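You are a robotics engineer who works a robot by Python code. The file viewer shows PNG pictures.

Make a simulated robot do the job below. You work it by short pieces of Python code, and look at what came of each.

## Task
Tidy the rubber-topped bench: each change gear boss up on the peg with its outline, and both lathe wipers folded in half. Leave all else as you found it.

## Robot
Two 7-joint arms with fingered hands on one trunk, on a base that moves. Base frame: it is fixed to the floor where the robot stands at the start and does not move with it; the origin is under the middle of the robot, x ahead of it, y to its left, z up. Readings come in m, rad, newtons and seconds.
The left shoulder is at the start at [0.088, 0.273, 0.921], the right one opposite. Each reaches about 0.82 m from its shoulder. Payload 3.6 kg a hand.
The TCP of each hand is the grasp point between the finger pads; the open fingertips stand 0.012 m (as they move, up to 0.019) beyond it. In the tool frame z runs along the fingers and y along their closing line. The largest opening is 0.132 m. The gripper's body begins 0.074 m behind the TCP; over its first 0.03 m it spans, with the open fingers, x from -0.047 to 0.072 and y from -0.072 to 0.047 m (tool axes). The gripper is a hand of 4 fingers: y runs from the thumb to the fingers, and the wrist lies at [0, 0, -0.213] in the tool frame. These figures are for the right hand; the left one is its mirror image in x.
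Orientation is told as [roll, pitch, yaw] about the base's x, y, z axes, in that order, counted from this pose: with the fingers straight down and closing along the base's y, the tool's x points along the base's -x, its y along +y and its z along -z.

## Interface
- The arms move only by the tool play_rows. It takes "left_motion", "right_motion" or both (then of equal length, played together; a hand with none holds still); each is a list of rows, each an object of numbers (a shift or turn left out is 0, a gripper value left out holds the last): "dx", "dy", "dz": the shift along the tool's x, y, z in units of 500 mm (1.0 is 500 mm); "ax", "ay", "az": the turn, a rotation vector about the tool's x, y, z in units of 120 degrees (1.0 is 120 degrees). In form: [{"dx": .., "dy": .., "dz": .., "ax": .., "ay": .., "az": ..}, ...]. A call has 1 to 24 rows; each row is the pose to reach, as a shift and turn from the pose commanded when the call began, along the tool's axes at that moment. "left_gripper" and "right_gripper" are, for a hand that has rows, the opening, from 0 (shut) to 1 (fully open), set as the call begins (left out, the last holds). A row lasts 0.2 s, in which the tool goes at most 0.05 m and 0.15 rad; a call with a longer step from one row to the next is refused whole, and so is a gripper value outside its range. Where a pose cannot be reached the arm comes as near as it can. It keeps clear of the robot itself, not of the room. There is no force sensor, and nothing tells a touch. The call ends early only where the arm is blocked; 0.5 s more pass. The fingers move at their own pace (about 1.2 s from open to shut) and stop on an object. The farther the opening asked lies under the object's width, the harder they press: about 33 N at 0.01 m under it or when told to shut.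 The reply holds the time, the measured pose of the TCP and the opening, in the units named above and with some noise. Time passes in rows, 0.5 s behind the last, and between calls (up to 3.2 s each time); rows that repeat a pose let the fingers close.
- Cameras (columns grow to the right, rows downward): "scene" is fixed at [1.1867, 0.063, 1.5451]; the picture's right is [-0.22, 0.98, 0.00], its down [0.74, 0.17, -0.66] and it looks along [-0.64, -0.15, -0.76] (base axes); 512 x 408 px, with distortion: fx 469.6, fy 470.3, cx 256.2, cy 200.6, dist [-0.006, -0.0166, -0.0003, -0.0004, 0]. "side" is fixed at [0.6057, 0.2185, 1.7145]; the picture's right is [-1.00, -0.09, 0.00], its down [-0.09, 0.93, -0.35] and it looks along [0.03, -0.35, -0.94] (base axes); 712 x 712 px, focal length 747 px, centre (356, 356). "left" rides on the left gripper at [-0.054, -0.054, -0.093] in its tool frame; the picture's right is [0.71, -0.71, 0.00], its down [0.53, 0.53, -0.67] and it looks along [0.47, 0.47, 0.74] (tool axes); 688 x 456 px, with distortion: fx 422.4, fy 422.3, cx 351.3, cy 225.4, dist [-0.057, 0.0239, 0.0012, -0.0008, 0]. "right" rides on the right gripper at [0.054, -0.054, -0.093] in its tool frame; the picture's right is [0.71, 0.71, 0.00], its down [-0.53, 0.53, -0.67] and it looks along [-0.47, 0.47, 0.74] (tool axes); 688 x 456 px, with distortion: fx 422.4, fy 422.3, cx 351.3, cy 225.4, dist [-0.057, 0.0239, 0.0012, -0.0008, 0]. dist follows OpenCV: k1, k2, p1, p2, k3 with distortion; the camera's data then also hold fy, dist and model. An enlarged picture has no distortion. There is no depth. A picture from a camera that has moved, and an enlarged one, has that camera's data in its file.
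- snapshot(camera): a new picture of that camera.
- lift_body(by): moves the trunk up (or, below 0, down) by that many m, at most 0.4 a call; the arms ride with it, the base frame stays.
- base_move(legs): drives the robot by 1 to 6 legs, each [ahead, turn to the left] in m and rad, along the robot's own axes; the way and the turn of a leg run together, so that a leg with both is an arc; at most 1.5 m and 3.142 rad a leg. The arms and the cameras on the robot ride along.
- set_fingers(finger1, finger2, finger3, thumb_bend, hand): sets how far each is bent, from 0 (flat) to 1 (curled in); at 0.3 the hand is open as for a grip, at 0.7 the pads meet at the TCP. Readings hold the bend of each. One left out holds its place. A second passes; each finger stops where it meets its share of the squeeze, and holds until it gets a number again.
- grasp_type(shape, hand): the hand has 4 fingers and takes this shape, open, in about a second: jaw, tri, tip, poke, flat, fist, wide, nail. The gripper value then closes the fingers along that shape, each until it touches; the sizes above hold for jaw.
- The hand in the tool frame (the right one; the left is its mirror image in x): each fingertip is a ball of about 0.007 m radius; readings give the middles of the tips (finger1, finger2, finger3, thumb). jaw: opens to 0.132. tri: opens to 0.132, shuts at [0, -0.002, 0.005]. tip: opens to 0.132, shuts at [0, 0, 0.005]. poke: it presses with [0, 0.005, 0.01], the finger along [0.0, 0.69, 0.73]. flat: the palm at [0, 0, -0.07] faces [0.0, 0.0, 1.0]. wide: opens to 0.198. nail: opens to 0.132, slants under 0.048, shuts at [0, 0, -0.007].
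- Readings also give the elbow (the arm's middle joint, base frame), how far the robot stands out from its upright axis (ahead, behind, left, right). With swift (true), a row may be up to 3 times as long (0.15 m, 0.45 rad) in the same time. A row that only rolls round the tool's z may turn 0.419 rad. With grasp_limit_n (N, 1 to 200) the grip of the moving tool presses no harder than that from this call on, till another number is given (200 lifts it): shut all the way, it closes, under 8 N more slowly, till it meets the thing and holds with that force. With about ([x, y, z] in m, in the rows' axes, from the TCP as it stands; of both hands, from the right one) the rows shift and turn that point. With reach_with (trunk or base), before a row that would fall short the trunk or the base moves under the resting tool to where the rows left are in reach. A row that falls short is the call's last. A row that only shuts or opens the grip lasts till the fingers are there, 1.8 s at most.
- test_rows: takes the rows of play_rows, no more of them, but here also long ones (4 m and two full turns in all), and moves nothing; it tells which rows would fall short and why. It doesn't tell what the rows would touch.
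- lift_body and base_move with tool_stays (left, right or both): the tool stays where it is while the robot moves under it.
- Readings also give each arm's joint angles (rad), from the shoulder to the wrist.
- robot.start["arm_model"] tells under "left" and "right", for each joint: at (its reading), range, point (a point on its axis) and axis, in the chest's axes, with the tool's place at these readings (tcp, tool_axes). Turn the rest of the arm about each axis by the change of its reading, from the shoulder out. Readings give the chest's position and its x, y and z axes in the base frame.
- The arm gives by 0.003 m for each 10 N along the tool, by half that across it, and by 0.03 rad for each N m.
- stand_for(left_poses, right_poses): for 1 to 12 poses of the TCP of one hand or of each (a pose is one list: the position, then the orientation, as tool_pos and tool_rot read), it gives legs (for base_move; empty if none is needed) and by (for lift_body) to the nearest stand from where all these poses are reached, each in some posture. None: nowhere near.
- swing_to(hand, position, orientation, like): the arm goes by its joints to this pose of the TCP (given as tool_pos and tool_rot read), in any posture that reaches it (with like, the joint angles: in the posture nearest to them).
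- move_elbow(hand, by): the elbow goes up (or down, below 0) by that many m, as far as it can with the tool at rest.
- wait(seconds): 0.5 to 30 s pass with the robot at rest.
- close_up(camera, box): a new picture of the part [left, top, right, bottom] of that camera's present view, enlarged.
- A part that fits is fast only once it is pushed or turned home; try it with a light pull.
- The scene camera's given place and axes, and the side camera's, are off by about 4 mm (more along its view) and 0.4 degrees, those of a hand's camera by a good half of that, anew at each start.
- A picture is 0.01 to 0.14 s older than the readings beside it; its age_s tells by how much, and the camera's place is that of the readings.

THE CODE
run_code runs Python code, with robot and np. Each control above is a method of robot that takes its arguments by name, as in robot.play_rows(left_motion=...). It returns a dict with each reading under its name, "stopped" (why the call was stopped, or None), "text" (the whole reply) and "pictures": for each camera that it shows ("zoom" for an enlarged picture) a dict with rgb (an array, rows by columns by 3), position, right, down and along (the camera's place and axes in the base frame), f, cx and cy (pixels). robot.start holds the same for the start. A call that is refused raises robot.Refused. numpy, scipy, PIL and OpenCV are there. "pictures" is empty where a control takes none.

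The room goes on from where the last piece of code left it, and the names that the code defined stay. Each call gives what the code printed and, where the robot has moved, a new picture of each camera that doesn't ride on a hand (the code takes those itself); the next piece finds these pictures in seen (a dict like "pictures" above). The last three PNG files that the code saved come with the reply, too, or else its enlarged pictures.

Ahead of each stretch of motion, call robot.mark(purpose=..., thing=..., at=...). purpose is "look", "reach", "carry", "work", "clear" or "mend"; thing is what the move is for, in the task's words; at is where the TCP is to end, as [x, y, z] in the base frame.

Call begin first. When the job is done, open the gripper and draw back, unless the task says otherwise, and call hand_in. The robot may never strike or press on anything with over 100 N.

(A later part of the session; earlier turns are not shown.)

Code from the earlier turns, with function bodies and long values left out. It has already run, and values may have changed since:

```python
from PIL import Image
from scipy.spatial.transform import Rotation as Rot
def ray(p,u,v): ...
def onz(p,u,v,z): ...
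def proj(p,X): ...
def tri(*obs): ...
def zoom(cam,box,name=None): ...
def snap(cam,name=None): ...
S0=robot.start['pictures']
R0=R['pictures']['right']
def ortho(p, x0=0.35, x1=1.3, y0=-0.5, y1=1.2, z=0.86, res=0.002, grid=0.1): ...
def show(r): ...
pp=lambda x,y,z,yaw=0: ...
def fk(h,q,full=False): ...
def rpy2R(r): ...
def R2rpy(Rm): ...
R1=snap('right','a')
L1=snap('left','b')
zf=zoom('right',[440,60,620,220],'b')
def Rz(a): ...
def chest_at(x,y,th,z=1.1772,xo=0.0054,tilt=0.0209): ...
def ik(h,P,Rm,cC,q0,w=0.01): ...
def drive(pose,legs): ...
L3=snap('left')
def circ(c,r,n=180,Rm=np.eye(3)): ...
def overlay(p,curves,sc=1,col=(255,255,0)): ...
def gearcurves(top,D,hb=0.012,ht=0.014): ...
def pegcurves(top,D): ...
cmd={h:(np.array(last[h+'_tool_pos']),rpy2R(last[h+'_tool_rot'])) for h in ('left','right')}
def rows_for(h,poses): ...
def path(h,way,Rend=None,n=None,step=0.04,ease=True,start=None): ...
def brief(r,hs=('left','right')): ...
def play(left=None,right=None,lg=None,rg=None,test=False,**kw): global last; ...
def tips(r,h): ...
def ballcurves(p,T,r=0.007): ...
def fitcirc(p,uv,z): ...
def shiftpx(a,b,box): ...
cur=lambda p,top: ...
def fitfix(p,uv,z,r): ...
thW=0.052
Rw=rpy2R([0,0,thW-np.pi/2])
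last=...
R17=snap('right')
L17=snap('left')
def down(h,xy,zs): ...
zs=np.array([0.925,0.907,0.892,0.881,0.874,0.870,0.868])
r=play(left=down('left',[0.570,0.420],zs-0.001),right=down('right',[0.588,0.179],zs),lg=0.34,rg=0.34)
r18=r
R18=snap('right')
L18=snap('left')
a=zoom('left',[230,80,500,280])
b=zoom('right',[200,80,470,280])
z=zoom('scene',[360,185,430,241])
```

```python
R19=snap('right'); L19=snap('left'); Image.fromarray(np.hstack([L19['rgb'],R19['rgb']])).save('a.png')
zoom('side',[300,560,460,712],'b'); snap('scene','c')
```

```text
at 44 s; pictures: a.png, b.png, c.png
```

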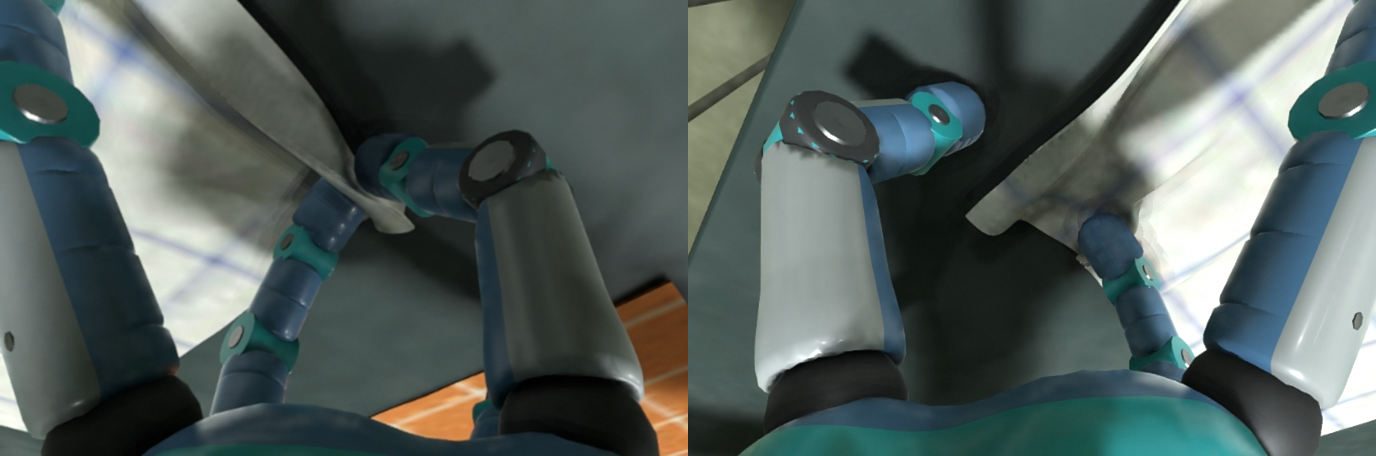

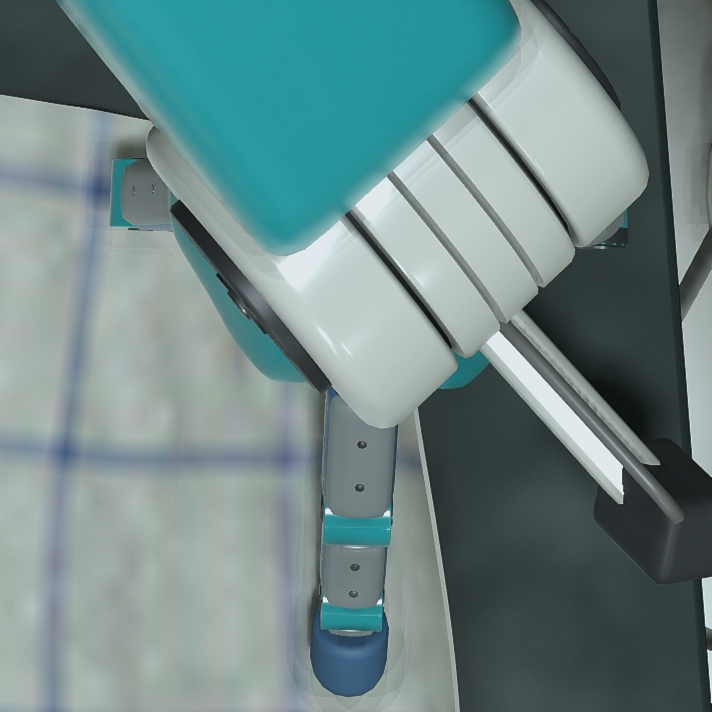

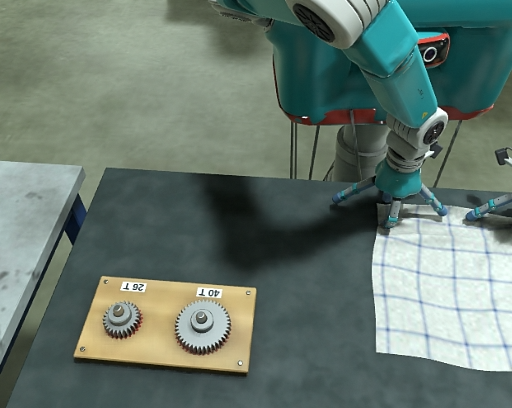

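```python
robot.mark(purpose='work',thing='white lathe wiper, near corners',at=[0.588,0.179,0.868])
r=play(left=[cmd['left']],right=[cmd['right']],lg=0,rg=0); r20=r
R20=snap('right'); L20=snap('left'); Image.fromarray(np.hstack([L20['rgb'],R20['rgb']])).save('a.png')
a=zoom('left',[230,80,500,280]);b=zoom('right',[200,80,470,280]);Image.fromarray(np.hstack([a['rgb'],b['rgb']])).save('b.png')
zoom('scene',[345,160,465,256],'c')
```

```text
t 45.8 stopped None [("left joints allow a turn about the tool's z of", [1.222, -5.061]), ("right joints allow a turn about the tool's z of", [0.175, -5.236])]
left pos [0.5707, 0.4179, 0.8695] cmd [0.57  0.42  0.867] rot [0.002, -0.002, -1.519] w 0.0098
   tips [[-0.0768, 0.0003, 0.0033], [-0.0003, 0.0015, 0.0023], [0.0757, -0.0004, 0.0043], [0.0002, -0.0094, 0.0025]] bend [0.26, 0.73, 0.27, 0.66]
   q [1.241, 1.087, -1.529, 2.347, -1.888, 1.293, -1.801] elbow [0.4661, 0.6752, 1.1748]
right pos [0.5848, 0.1805, 0.8725] cmd [0.588 0.179 0.868] rot [0.0, -0.003, -1.515] w 0.0252
   tips [[0.0959, -0.0002, -0.0087], [0.0, 0.0264, 0.0059], [-0.0956, -0.0004, -0.0089], [0.0004, -0.0126, 0.0058]] bend [0.05, 0.58, 0.06, 0.68]
   q [2.105, 0.19, -2.058, 2.077, 1.649, -0.616, 2.32] elbow [0.6866, 0.0434, 1.3229]
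at 48 s; pictures: scene, side, a.png, b.png, c.png
```

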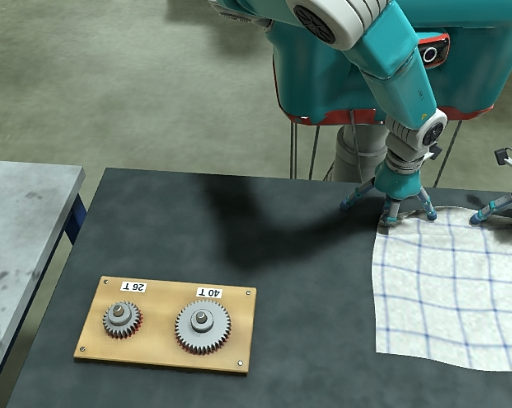

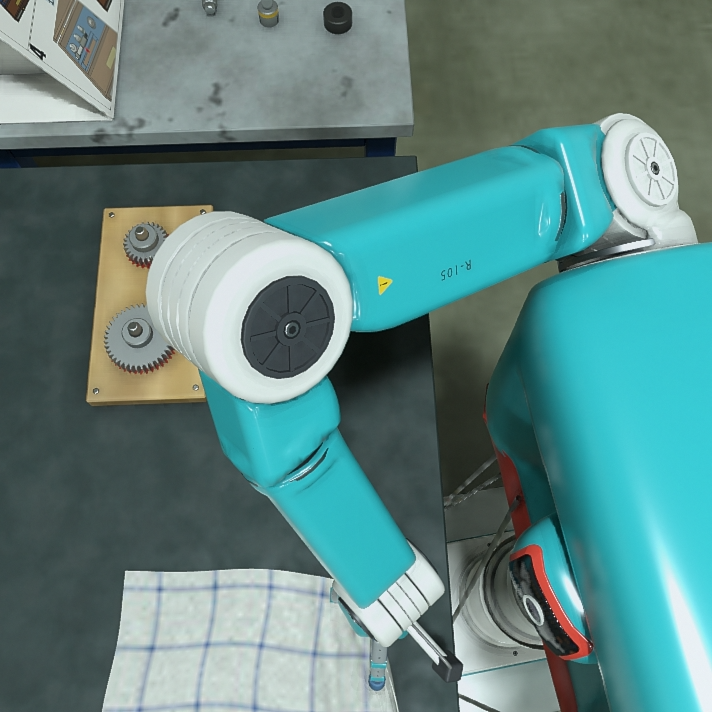

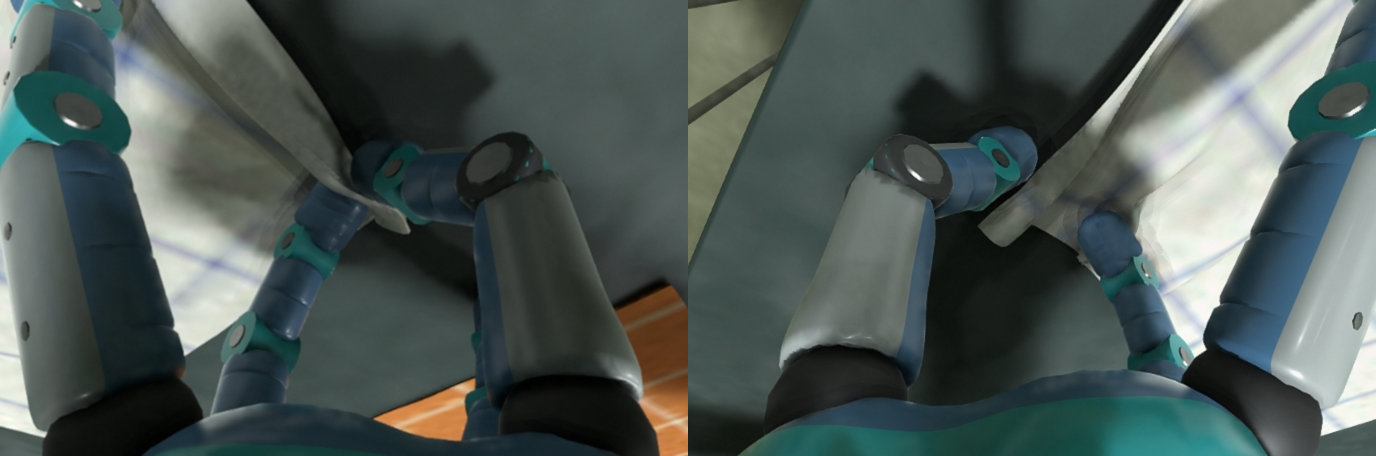

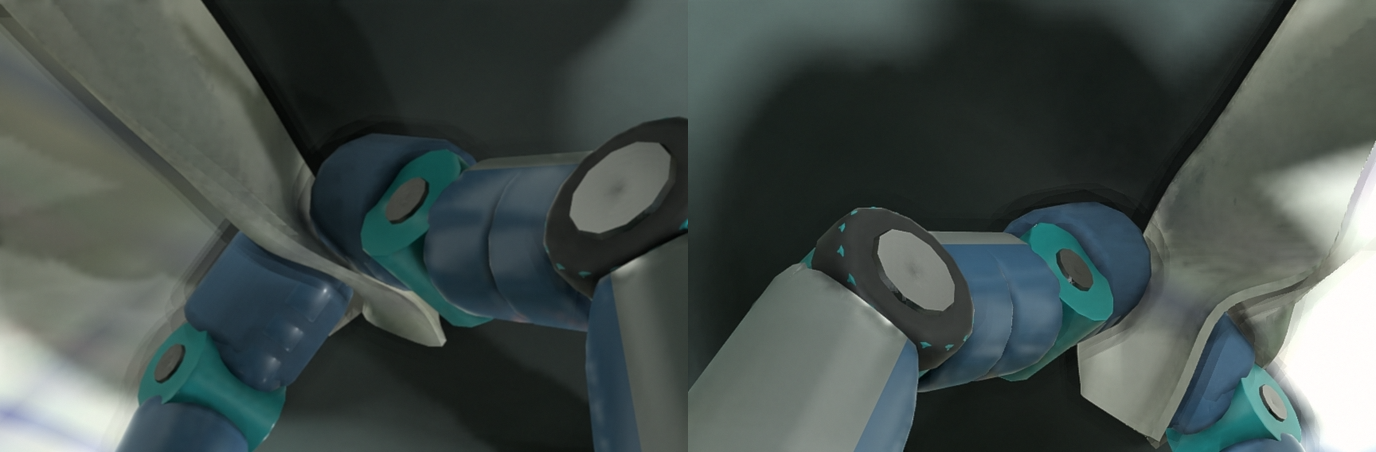

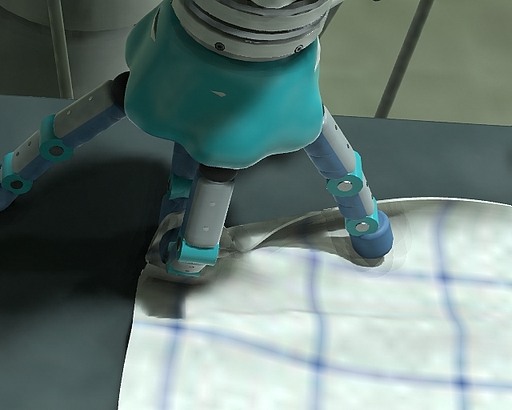

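```python
uW=np.array([np.cos(thW),np.sin(thW),0])
def arc(p0,u,Rr,ths,Rm,hs=0.92):
    return [(np.array(p0)+u*Rr*(1-np.cos(np.radians(t)))+np.array([0,0,hs*Rr*np.sin(np.radians(t))]),Rm) for t in ths]
pL0=cmd['left'][0].copy();pR0=cmd['right'][0].copy()
robot.mark(purpose='work',thing='white lathe wiper, fold in half',at=[0.80,0.19,0.885])
ths=[5,13,24,37,51,65,76,82]
r=play(left=arc(pL0,uW,0.108,ths,Rw),right=arc(pR0,uW,0.108,ths,Rw)); r21=r
R21=snap('right'); L21=snap('left'); Image.fromarray(np.hstack([L21['rgb'],R21['rgb']])).save('a.png')
zoom('scene',[330,170,512,400],'b')
```

```text
t 50.1 stopped None [("left joints allow a turn about the tool's z of", [0.873, -5.061]), ("right joints allow a turn about the tool's z of", [1.745, -4.887])]
left pos [0.6641, 0.4238, 0.9683] cmd [0.6628 0.4248 0.9654] rot [-0.001, 0.0, -1.517] w 0.0097
   tips [[-0.0754, 0.0003, 0.0043], [-0.0003, 0.0015, 0.0023], [0.0751, 0.0003, 0.0039], [0.0002, -0.0094, 0.0025]] bend [0.27, 0.73, 0.27, 0.66]
   q [1.454, 1.045, -1.372, 2.059, -1.534, 1.422, -2.051] elbow [0.4949, 0.6546, 1.2229]
right pos [0.6812, 0.184, 0.9663] cmd [0.6808 0.1838 0.9664] rot [0.005, -0.002, -1.52] w 0.0104
   tips [[0.0764, 0.0, 0.0043], [0.0003, 0.0137, -0.0011], [-0.0751, -0.0005, 0.004], [0.0004, 0.0045, 0.0032]] bend [0.27, 0.7, 0.28, 0.7]
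   q [2.1, 0.51, -1.936, 1.944, 1.976, -0.888, 1.787] elbow [0.7139, -0.0467, 1.3545]
at 51 s; pictures: scene, side, a.png, b.png
```

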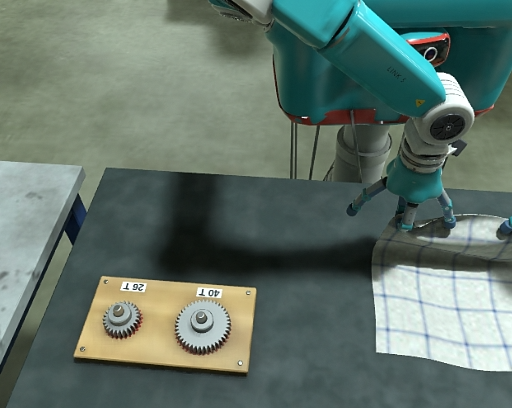

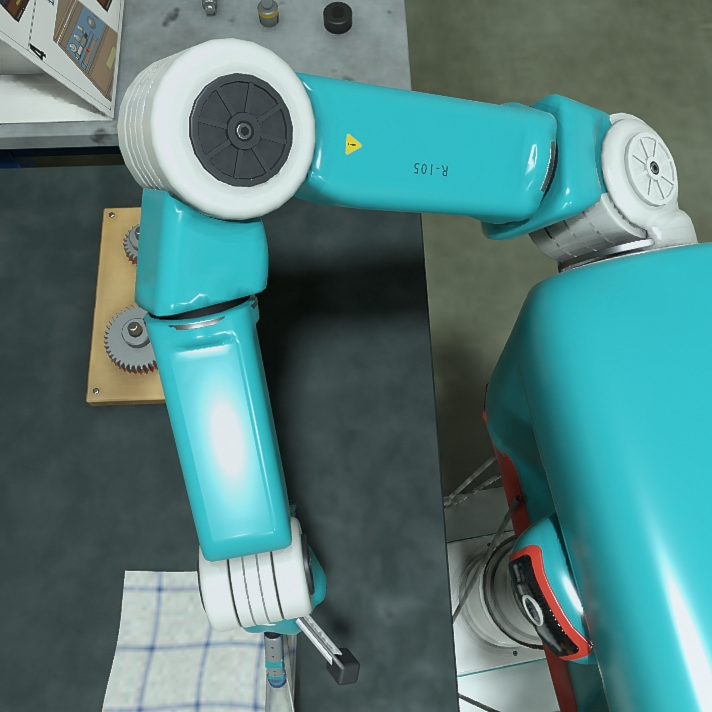

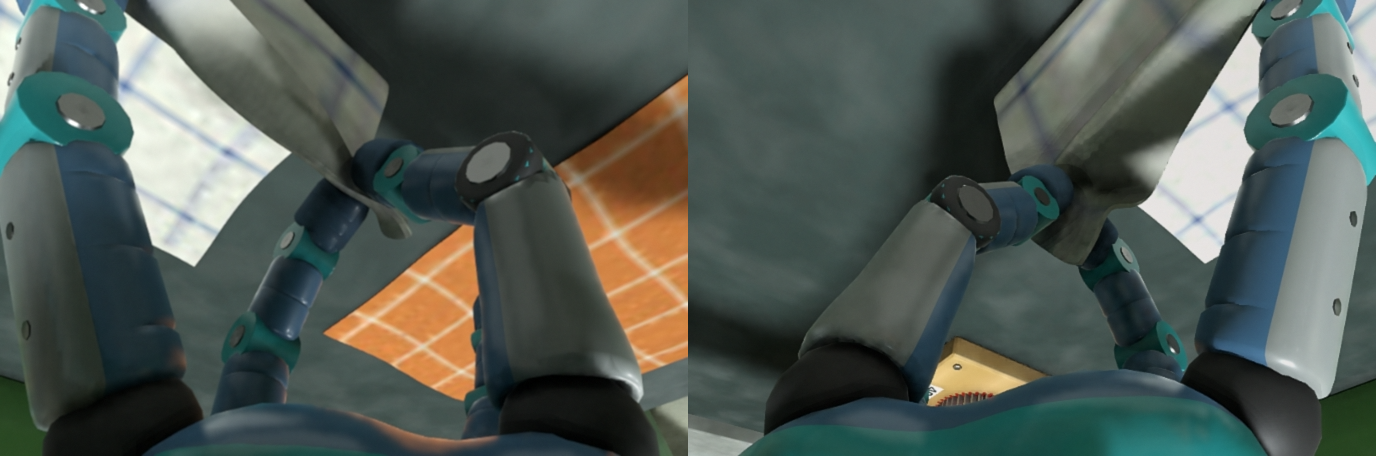

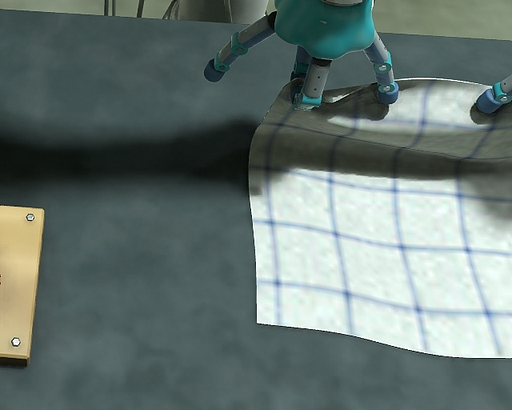

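```python
print('FL',onz(L21,194,266,0.860),'FR',onz(R21,1205-688,263,0.857),onz(seen['side'],125.5,571.5,0.859),onz(seen['scene'],376,352,0.859))
a=zoom('left',[230,60,500,260]);b=zoom('right',[260,80,530,280]);Image.fromarray(np.hstack([a['rgb'],b['rgb']])).save('a.png')
z=zoom('scene',[365,195,470,279]);Image.fromarray(overlay(z,[],sc=2)).save('b.png')
zoom('side',[210,600,330,712],'c')
```

```text
FL [0.8437 0.456  0.86  ] FR [0.8682 0.1743 0.857 ] [0.8649 0.1773 0.859 ] [0.8618 0.1751 0.859 ]
at 54 s; pictures: a.png, b.png, c.png
```

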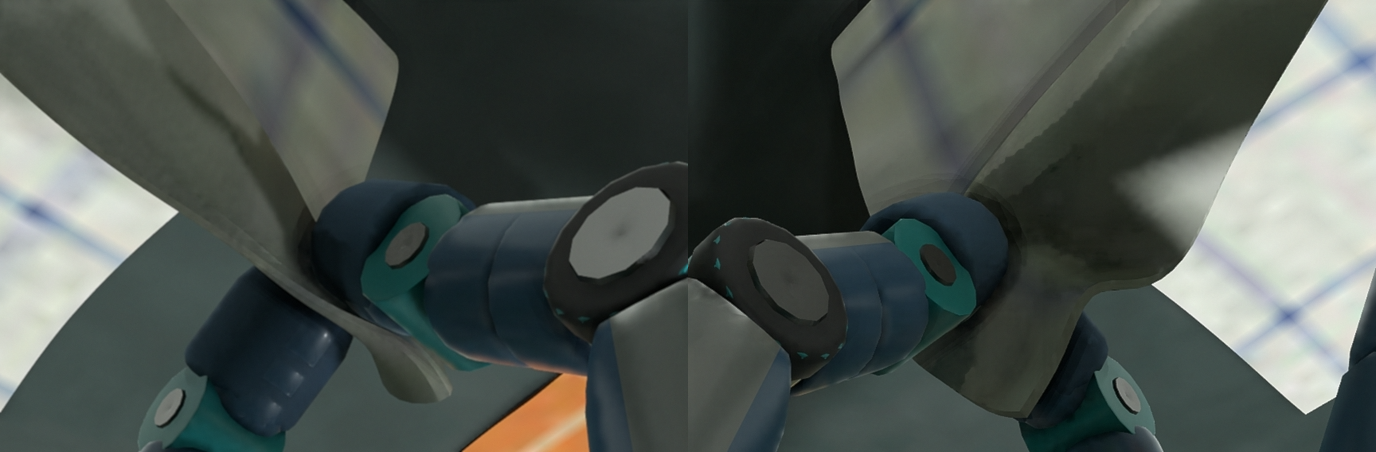

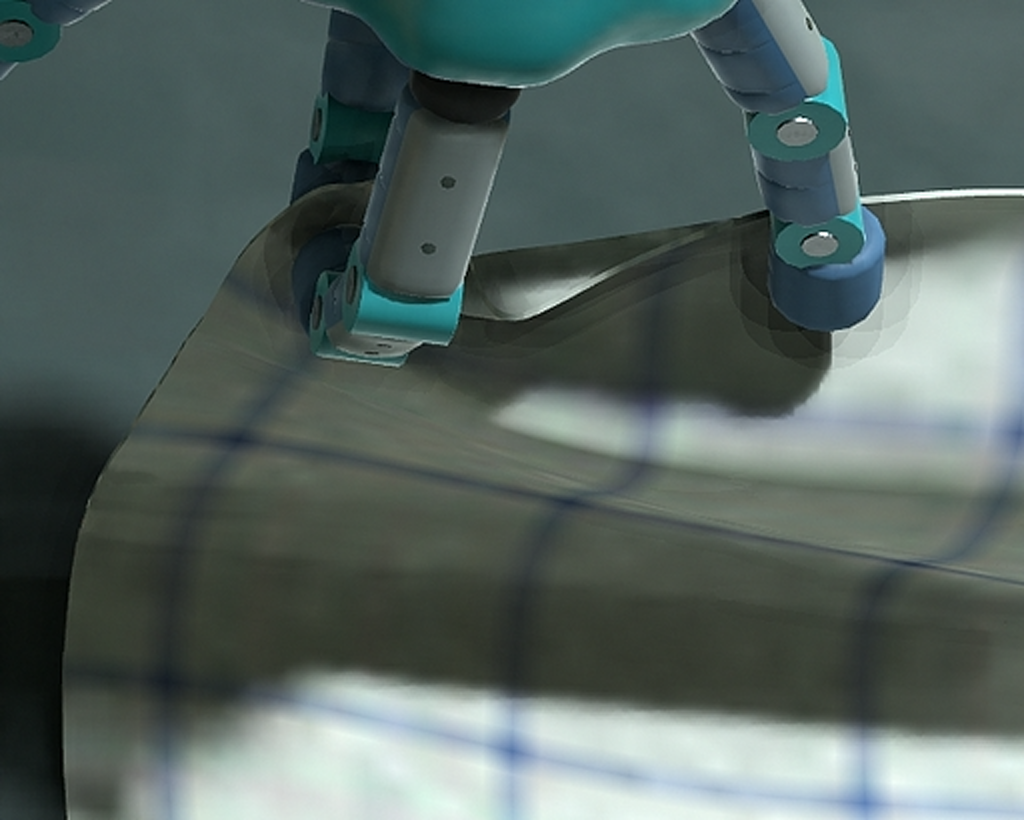

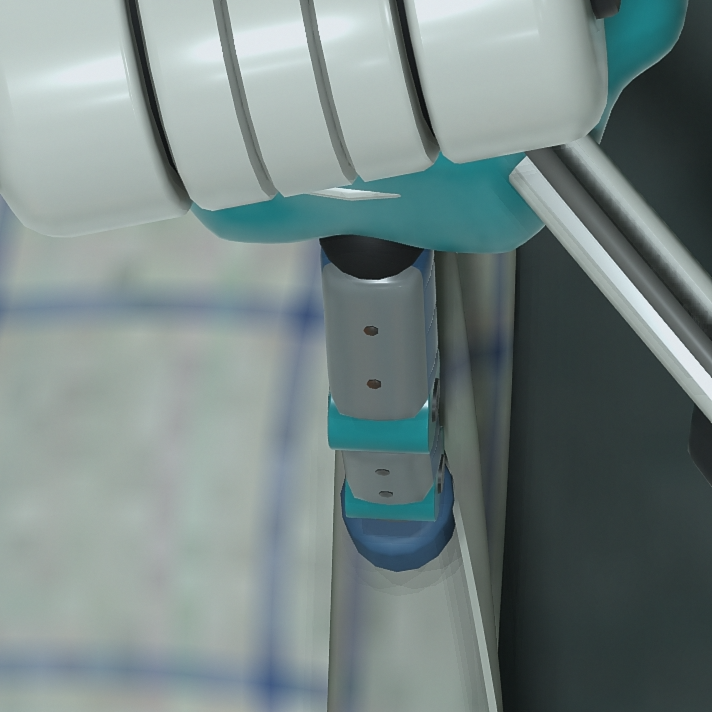

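```python
def arc2(p0,p1,Rm,n=8,rise=0.006):
    p0=np.array(p0);p1=np.array(p1);out=[]
    for t in np.radians([7,19,33,47,61,74,84,90]):
        p=p0+(p1-p0)*np.sin(t)**1.15;p[2]=p1[2]+(p0[2]-p1[2])*np.cos(t)+rise*np.sin(2*t);out.append((p,Rm))
    return out
pl=arc2(cmd['left'][0],[0.818,0.436,0.885],Rw);pr=arc2(cmd['right'][0],[0.816,0.194,0.886],Rw)
t=play(left=pl,right=pr,test=True)
if t.startswith('every'):
    robot.mark(purpose='work',thing='white lathe wiper, fold in half',at=[0.816,0.194,0.886])
    r=play(left=pl,right=pr); r22=r
    R22=snap('right'); L22=snap('left'); Image.fromarray(np.hstack([L22['rgb'],R22['rgb']])).save('a.png')
    z=zoom('scene',[340,240,512,390]);Image.fromarray(overlay(z,[],sc=2)).save('b.png')
    zoom('side',[80,520,330,712],'c')
```

```text
every row is in reach
left fingertips at the last pose, as now bent (base frame): [[0.822, 0.359, 0.883], [0.82, 0.435, 0.885], [0.814, 0.51, 0.883], [0.808, 0.435, 0.884]]
right fingertips at the last pose, as now bent (base frame): [[0.812, 0.27, 0.883], [0.829, 0.195, 0.888], [0.819, 0.119, 0.883], [0.82, 0.195, 0.884]]
t 55.7 stopped None [("left joints allow a turn about the tool's z of", [0.524, -5.411]), ("right joints allow a turn about the tool's z of", [2.094, -4.363])]
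left pos [0.8188, 0.4349, 0.887] cmd [0.818 0.436 0.885] rot [-0.001, 0.0, -1.517] w 0.0097
   tips [[-0.0754, 0.0003, 0.0043], [-0.0003, 0.0015, 0.0023], [0.0751, 0.0003, 0.0039], [0.0002, -0.0094, 0.0025]] bend [0.27, 0.73, 0.27, 0.66]
   q [1.407, 0.637, -1.456, 1.237, -1.562, 1.332, -2.485] elbow [0.5696, 0.5708, 1.1686]
right pos [0.8153, 0.1933, 0.8864] cmd [0.816 0.194 0.886] rot [0.005, -0.002, -1.52] w 0.0104
   tips [[0.0764, 0.0, 0.0043], [0.0003, 0.0137, -0.0011], [-0.0751, -0.0005, 0.004], [0.0004, 0.0045, 0.0032]] bend [0.27, 0.7, 0.28, 0.7]
   q [1.798, 0.433, -1.984, 1.419, 1.974, -0.955, 1.363] elbow [0.7494, -0.0425, 1.2604]
at 58 s; pictures: scene, side, a.png, b.png, c.png
```

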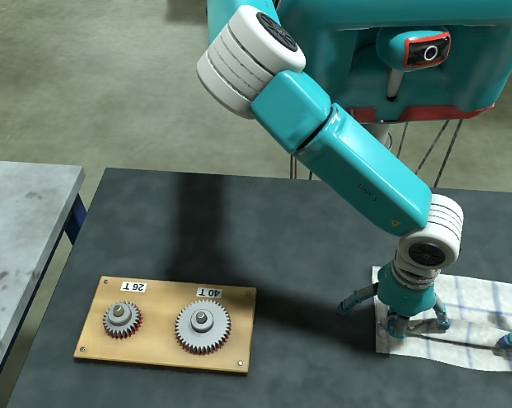

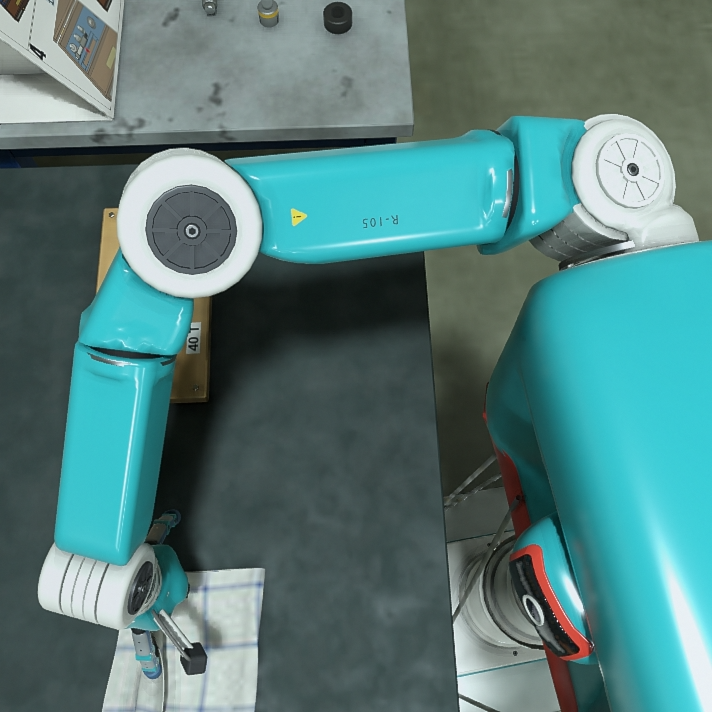

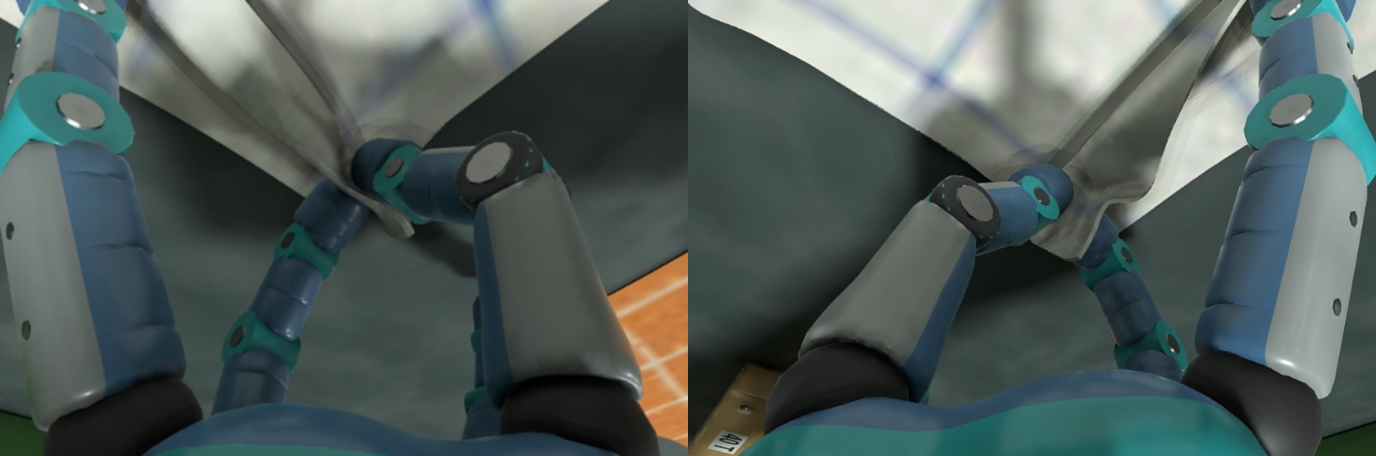

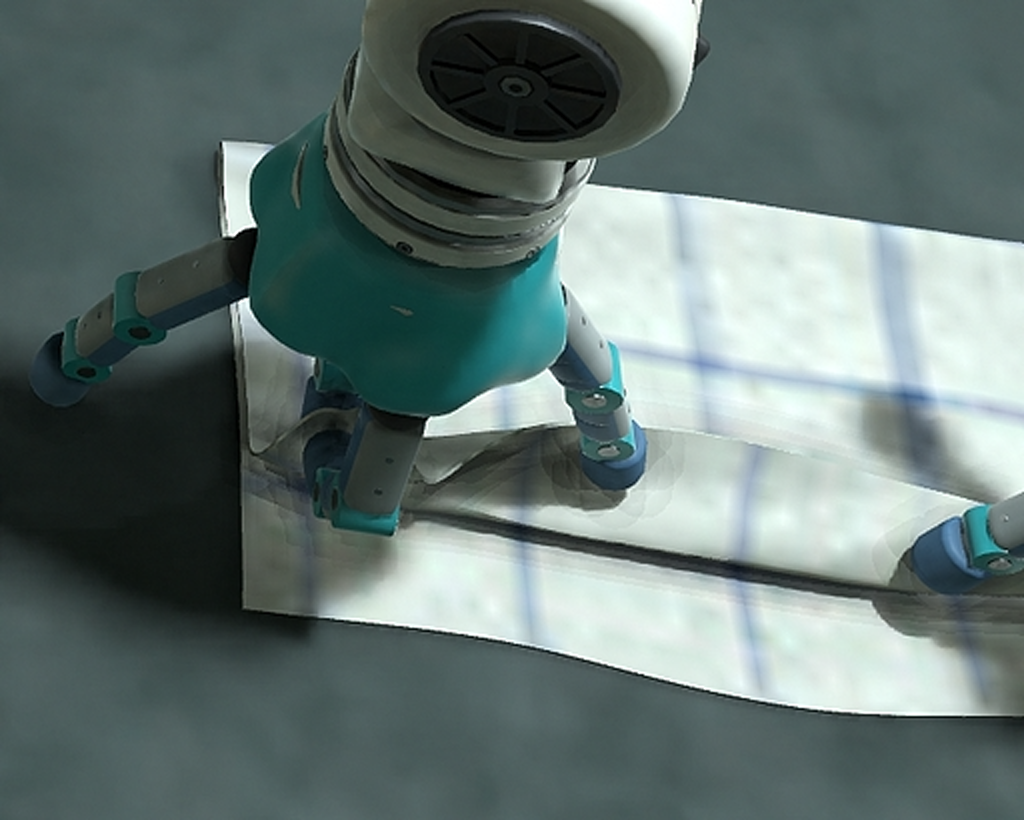

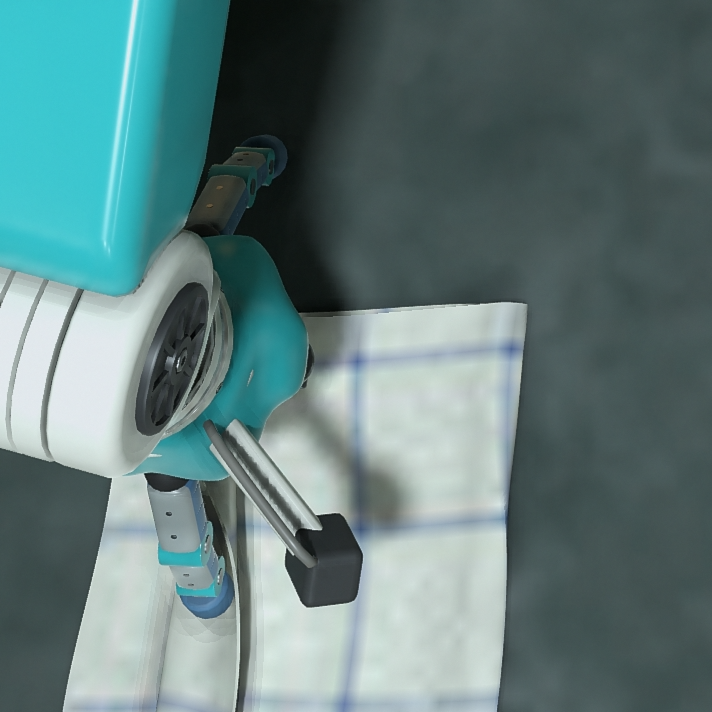

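```python
Image.fromarray(np.hstack([ortho(seen['scene'],0.64,0.92,0.12,0.5,0.862,0.0006,0.02),ortho(seen['side'],0.64,0.92,0.12,0.5,0.862,0.0006,0.02)])).save('a.png')
Image.fromarray(np.hstack([ortho(L22,0.64,0.92,0.3,0.54,0.860,0.0005,0.02),ortho(R22,0.64,0.92,0.1,0.34,0.858,0.0005,0.02)])).save('b.png')
print(tri((seen['side'],265,568.5),(seen['scene'],373,266.5)))
```

```text
(array([0.7115, 0.1603, 0.8634]), [1.6494113435511305e-05, 1.649411343557036e-05])
at 58 s; pictures: a.png, b.png
```

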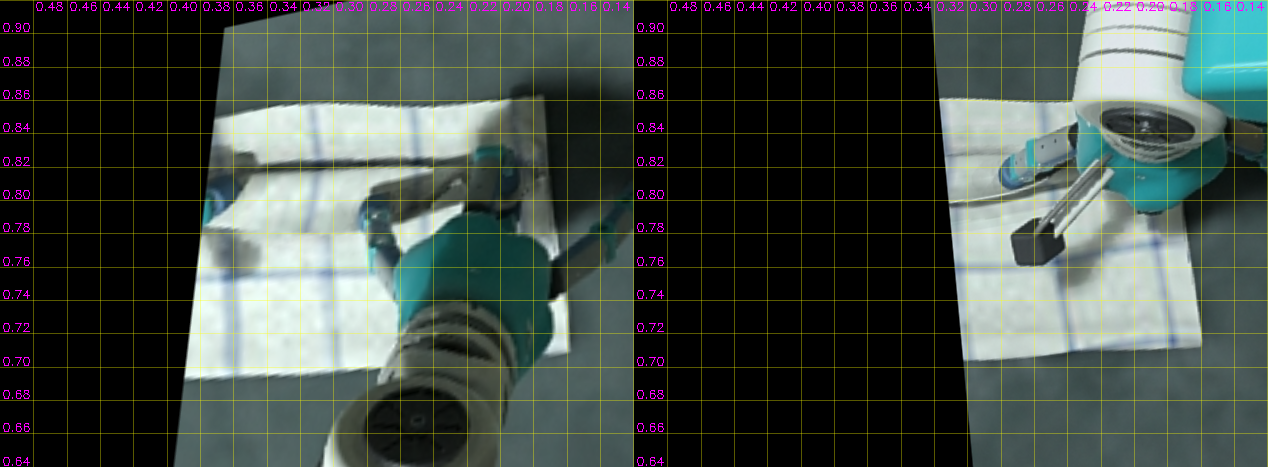

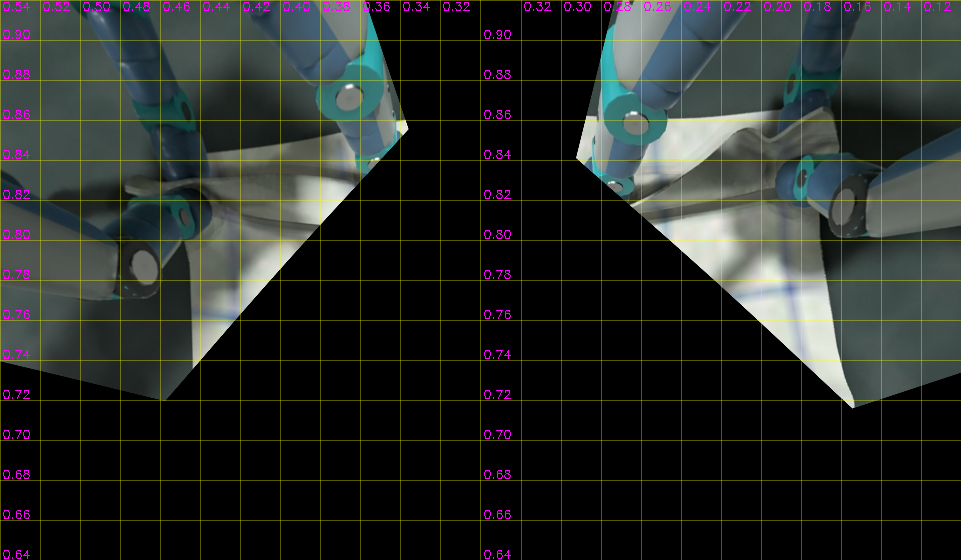

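```python
def sweep(h,u,ds,dz,tilt):
    p0,Rm=cmd[h];ax=np.cross(u,[0,0,1])
    return [(p0+u*d+np.array([0,0,z]),Rot.from_rotvec(ax*a).as_matrix()@Rm) for d,z,a in zip(ds,dz,tilt)]
ds=np.array([0.001,0.006,0.016,0.029,0.042,0.054,0.062]);dz=[0,0,0,0,0.001,0.002,0.004];tl=np.array([0,0,0.02,0.05,0.08,0.11,0.13])
pl=sweep('left',uW,ds*0.92,dz,tl);pr=sweep('right',uW,ds*1.15,dz,tl)
print(pl[-1][1][:,2])
t=play(left=pl,right=pr,test=True)
if t.startswith('every'):
    robot.mark(purpose='work',thing='white lathe wiper, lay the edge flat',at=[float(v) for v in pr[-1][0]])
    r=play(left=pl,right=pr,lg=0.25,rg=0.25); r23=r
    R23=snap('right'); L23=snap('left'); Image.fromarray(np.hstack([L23['rgb'],R23['rgb']])).save('a.png')
    z=zoom('scene',[340,250,512,400]);Image.fromarray(overlay(z,[],sc=2)).save('b.png')
    zoom('side',[60,520,310,712],'c')
```

```text
[ 0.1295  0.0067 -0.9916]
every row is in reach
left fingertips at the last pose, as now bent (base frame): [[0.88, 0.362, 0.887], [0.878, 0.438, 0.889], [0.872, 0.513, 0.887], [0.866, 0.438, 0.887]]
right fingertips at the last pose, as now bent (base frame): [[0.883, 0.274, 0.887], [0.899, 0.199, 0.894], [0.891, 0.123, 0.887], [0.891, 0.198, 0.889]]
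t 63.1 stopped None [("left joints allow a turn about the tool's z of", [0.349, -5.585]), ("right joints allow a turn about the tool's z of", [2.094, -4.189])]
left pos [0.8767, 0.4385, 0.892] cmd [0.875 0.439 0.889] rot [0.129, 0.004, -1.517] w 0.0329
   tips [[-0.0966, -0.0003, -0.0086], [0.001, 0.0236, 0.0045], [0.0963, 0.0011, -0.0085], [0.0004, -0.0234, 0.0048]] bend [0.05, 0.6, 0.06, 0.6]
   q [1.428, 0.538, -1.442, 1.021, -1.607, 1.248, -2.583] elbow [0.5835, 0.5416, 1.1656]
right pos [0.8868, 0.1967, 0.8914] cmd [0.8872 0.1977 0.89  ] rot [0.131, -0.001, -1.523] w 0.0343
   tips [[0.0962, -0.0003, -0.0094], [-0.0004, 0.0234, 0.005], [-0.096, -0.0006, -0.0097], [0.0, -0.0231, 0.0056]] bend [0.05, 0.6, 0.05, 0.59]
   q [1.756, 0.396, -1.977, 1.203, 1.909, -0.977, 1.26] elbow [0.7484, -0.0349, 1.2455]
at 63 s; pictures: scene, side, a.png, b.png, c.png
```

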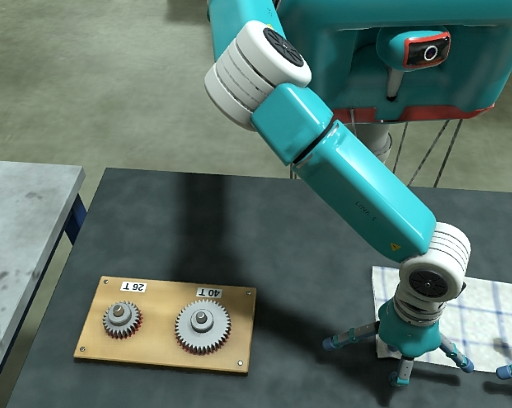

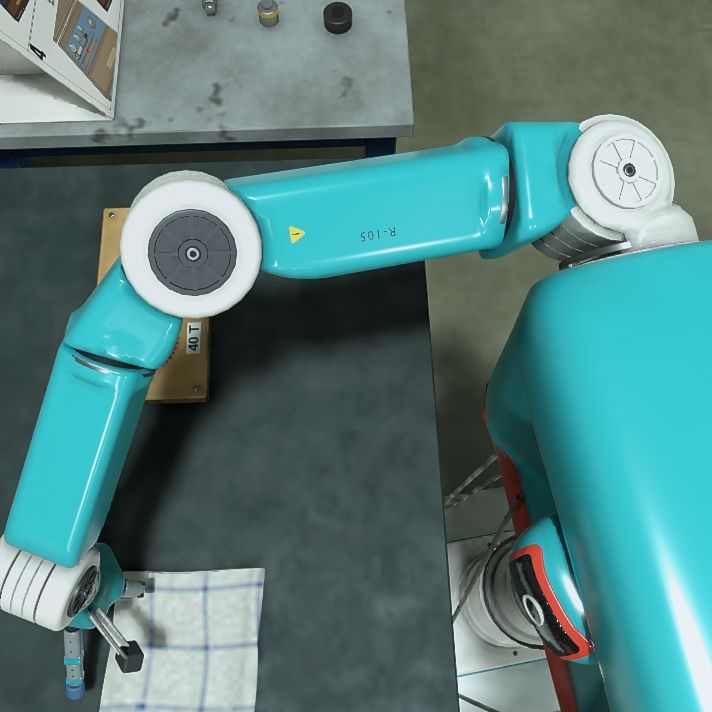

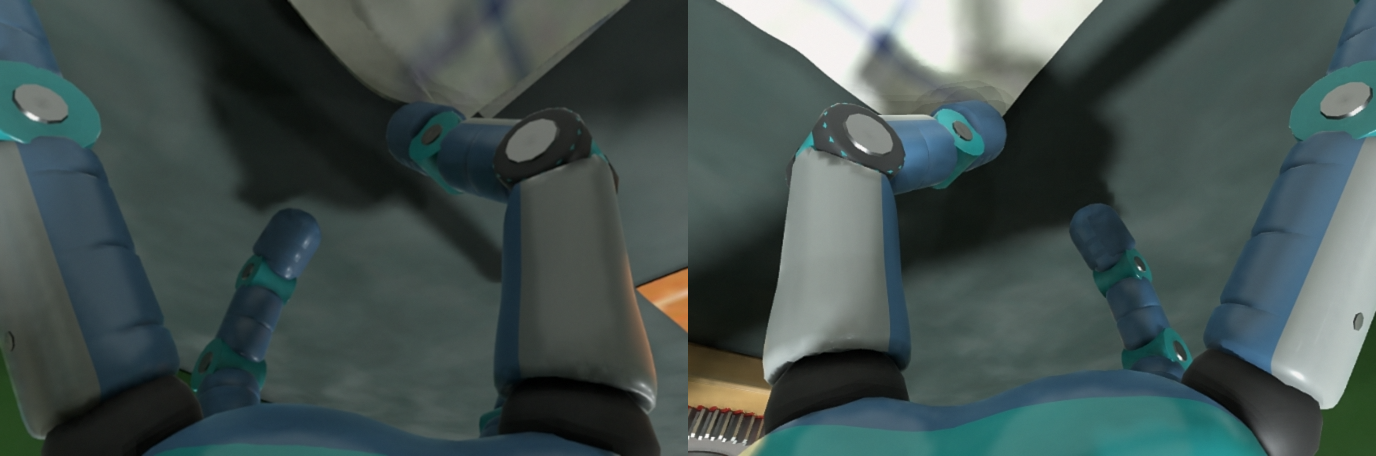

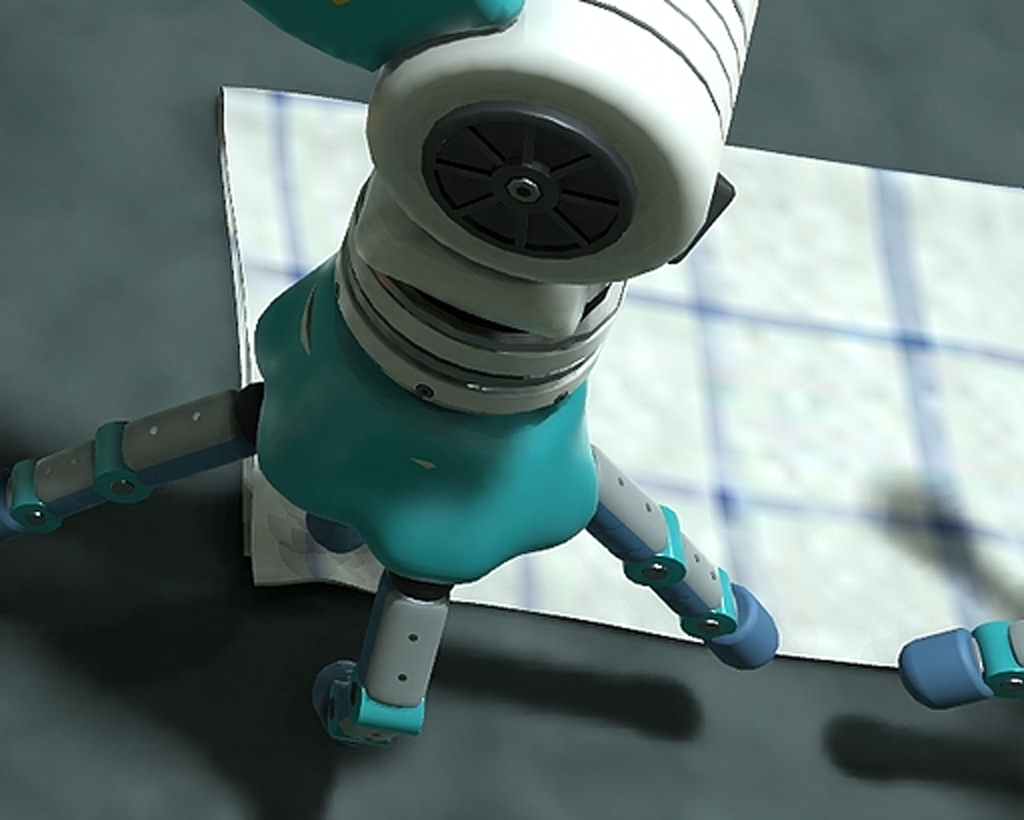

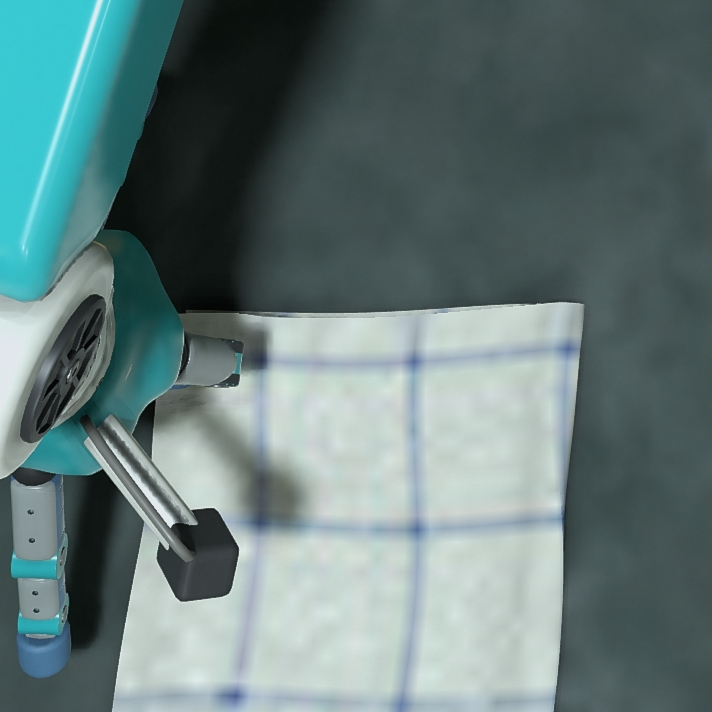

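```python
print('leg',onz(zf,325,178,0),onz(zf,352,155,0))
stand2=np.array([0.28,0.475,0.30]); cur=np.array(last['robot x, y, heading'])
def xf(P,a,b):
    q=Rz(-a[2])@(np.array(P)-[a[0],a[1],0]);return Rz(b[2])@q+[b[0],b[1],0]
thO=0.133
tR=xf([0.549,0.556,0.985],stand2,cur);tL=xf([0.509,0.792,0.985],stand2,cur);Rm=rpy2R([0,0,thO-np.pi/2-stand2[2]+cur[2]]);print(tR,tL)
cC=chest_at(*stand2)
for h,Ps in (('right',[(.549,.556,.87),(.66,.57,.97),(.785,.585,.886),(.82,.59,.89)]),('left',[(.509,.792,.87),(.62,.81,.97),(.75,.825,.886),(.78,.83,.89)])):
    q=np.array(r20[h+'_joint angles'])
    for P in Ps:
        q,e,er,el=ik(h,P,rpy2R([0,0,thO-np.pi/2]),cC,q);print(h,P,q,round(e,4),round(er,3))
pl=path('left',[[0.868,0.439,0.93],[0.80,0.438,0.975],tL],Rm,n=11);pr=path('right',[[0.88,0.197,0.93],[0.815,0.197,0.975],tR],Rm,n=11)
t=play(left=pl,right=pr,test=True)
if t.startswith('every'):
    robot.mark(purpose='clear',thing='white lathe wiper',at=[float(v) for v in tR])
    r=play(left=pl,right=pr,lg=0.38,rg=0.38); r24=r
    R24=snap('right'); L24=snap('left'); Image.fromarray(np.hstack([L24['rgb'],R24['rgb']])).save('a.png')
    z=zoom('scene',[340,250,512,400]);Image.fromarray(overlay(z,[],sc=2)).save('b.png')
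    zoom('side',[80,520,300,712],'c')
```

```text
leg [0.487  0.8355 0.    ] [0.4429 0.8303 0.    ]
[0.6066 0.2003 0.985 ] [0.5732 0.4374 0.985 ]
right (0.549, 0.556, 0.87) [ 1.5635  0.3433 -1.6408  1.9743  1.4059 -1.2368  2.1282] 0.0 0.0
right (0.66, 0.57, 0.97) [ 1.7345  0.5224 -1.546   1.7476  1.7308 -1.3017  1.7008] 0.0 0.0
right (0.785, 0.585, 0.886) [ 1.4944  0.3702 -1.494   1.1613  1.5963 -1.3314  1.2437] 0.0 0.0
right (0.82, 0.59, 0.89) [ 1.489   0.3005 -1.4476  0.9361  1.5973 -1.3694  1.0845] 0.0 0.0
left (0.509, 0.792, 0.87) [ 1.2866  1.1389 -1.5959  2.3228 -1.8677  1.2282 -1.8134] 0.0 0.0
left (0.62, 0.81, 0.97) [ 1.5909  1.0793 -1.5621  1.9576 -1.4508  1.3019 -2.1394] 0.0 0.0
left (0.75, 0.825, 0.886) [ 1.4477  0.6912 -1.5519  1.2337 -1.4782  1.2714 -2.4956] 0.0 0.0
left (0.78, 0.83, 0.89) [ 1.4539  0.5941 -1.5272  1.0173 -1.4539  1.3091 -2.616 ] 0.0 0.0
every row is in reach
left fingertips at the last pose, as now bent (base frame): [[0.583, 0.341, 0.996], [0.596, 0.439, 0.982], [0.563, 0.532, 0.996], [0.55, 0.434, 0.982]]
right fingertips at the last pose, as now bent (base frame): [[0.596, 0.296, 0.994], [0.629, 0.203, 0.98], [0.616, 0.105, 0.996], [0.583, 0.199, 0.98]]
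t 65.7 stopped None [("left joints allow a turn about the tool's z of", [1.047, -4.887]), ("right joints allow a turn about the tool's z of", [1.745, -5.061])]
left pos [0.5746, 0.4355, 0.987] cmd [0.5732 0.4374 0.985 ] rot [0.005, -0.002, -1.466] w 0.0499
   tips [[-0.0966, -0.0003, -0.0086], [-0.0003, 0.0306, 0.0058], [0.0963, 0.0011, -0.0085], [-0.0004, -0.0318, 0.0055]] bend [0.05, 0.55, 0.06, 0.55]
   q [1.464, 1.274, -1.353, 2.412, -1.499, 1.396, -1.868] elbow [0.435, 0.6866, 1.2466]
right pos [0.6049, 0.2007, 0.9834] cmd [0.6066 0.2003 0.985 ] rot [0.003, -0.001, -1.468] w 0.0513
   tips [[0.0962, -0.0003, -0.0094], [-0.0005, 0.0319, 0.0054], [-0.096, -0.0006, -0.0097], [0.0004, -0.0317, 0.0048]] bend [0.05, 0.55, 0.05, 0.54]
   q [2.22, 0.412, -1.848, 2.051, 2.011, -0.857, 1.948] elbow [0.6822, -0.0128, 1.3795]
at 66 s; pictures: scene, side, a.png, b.png, c.png
```

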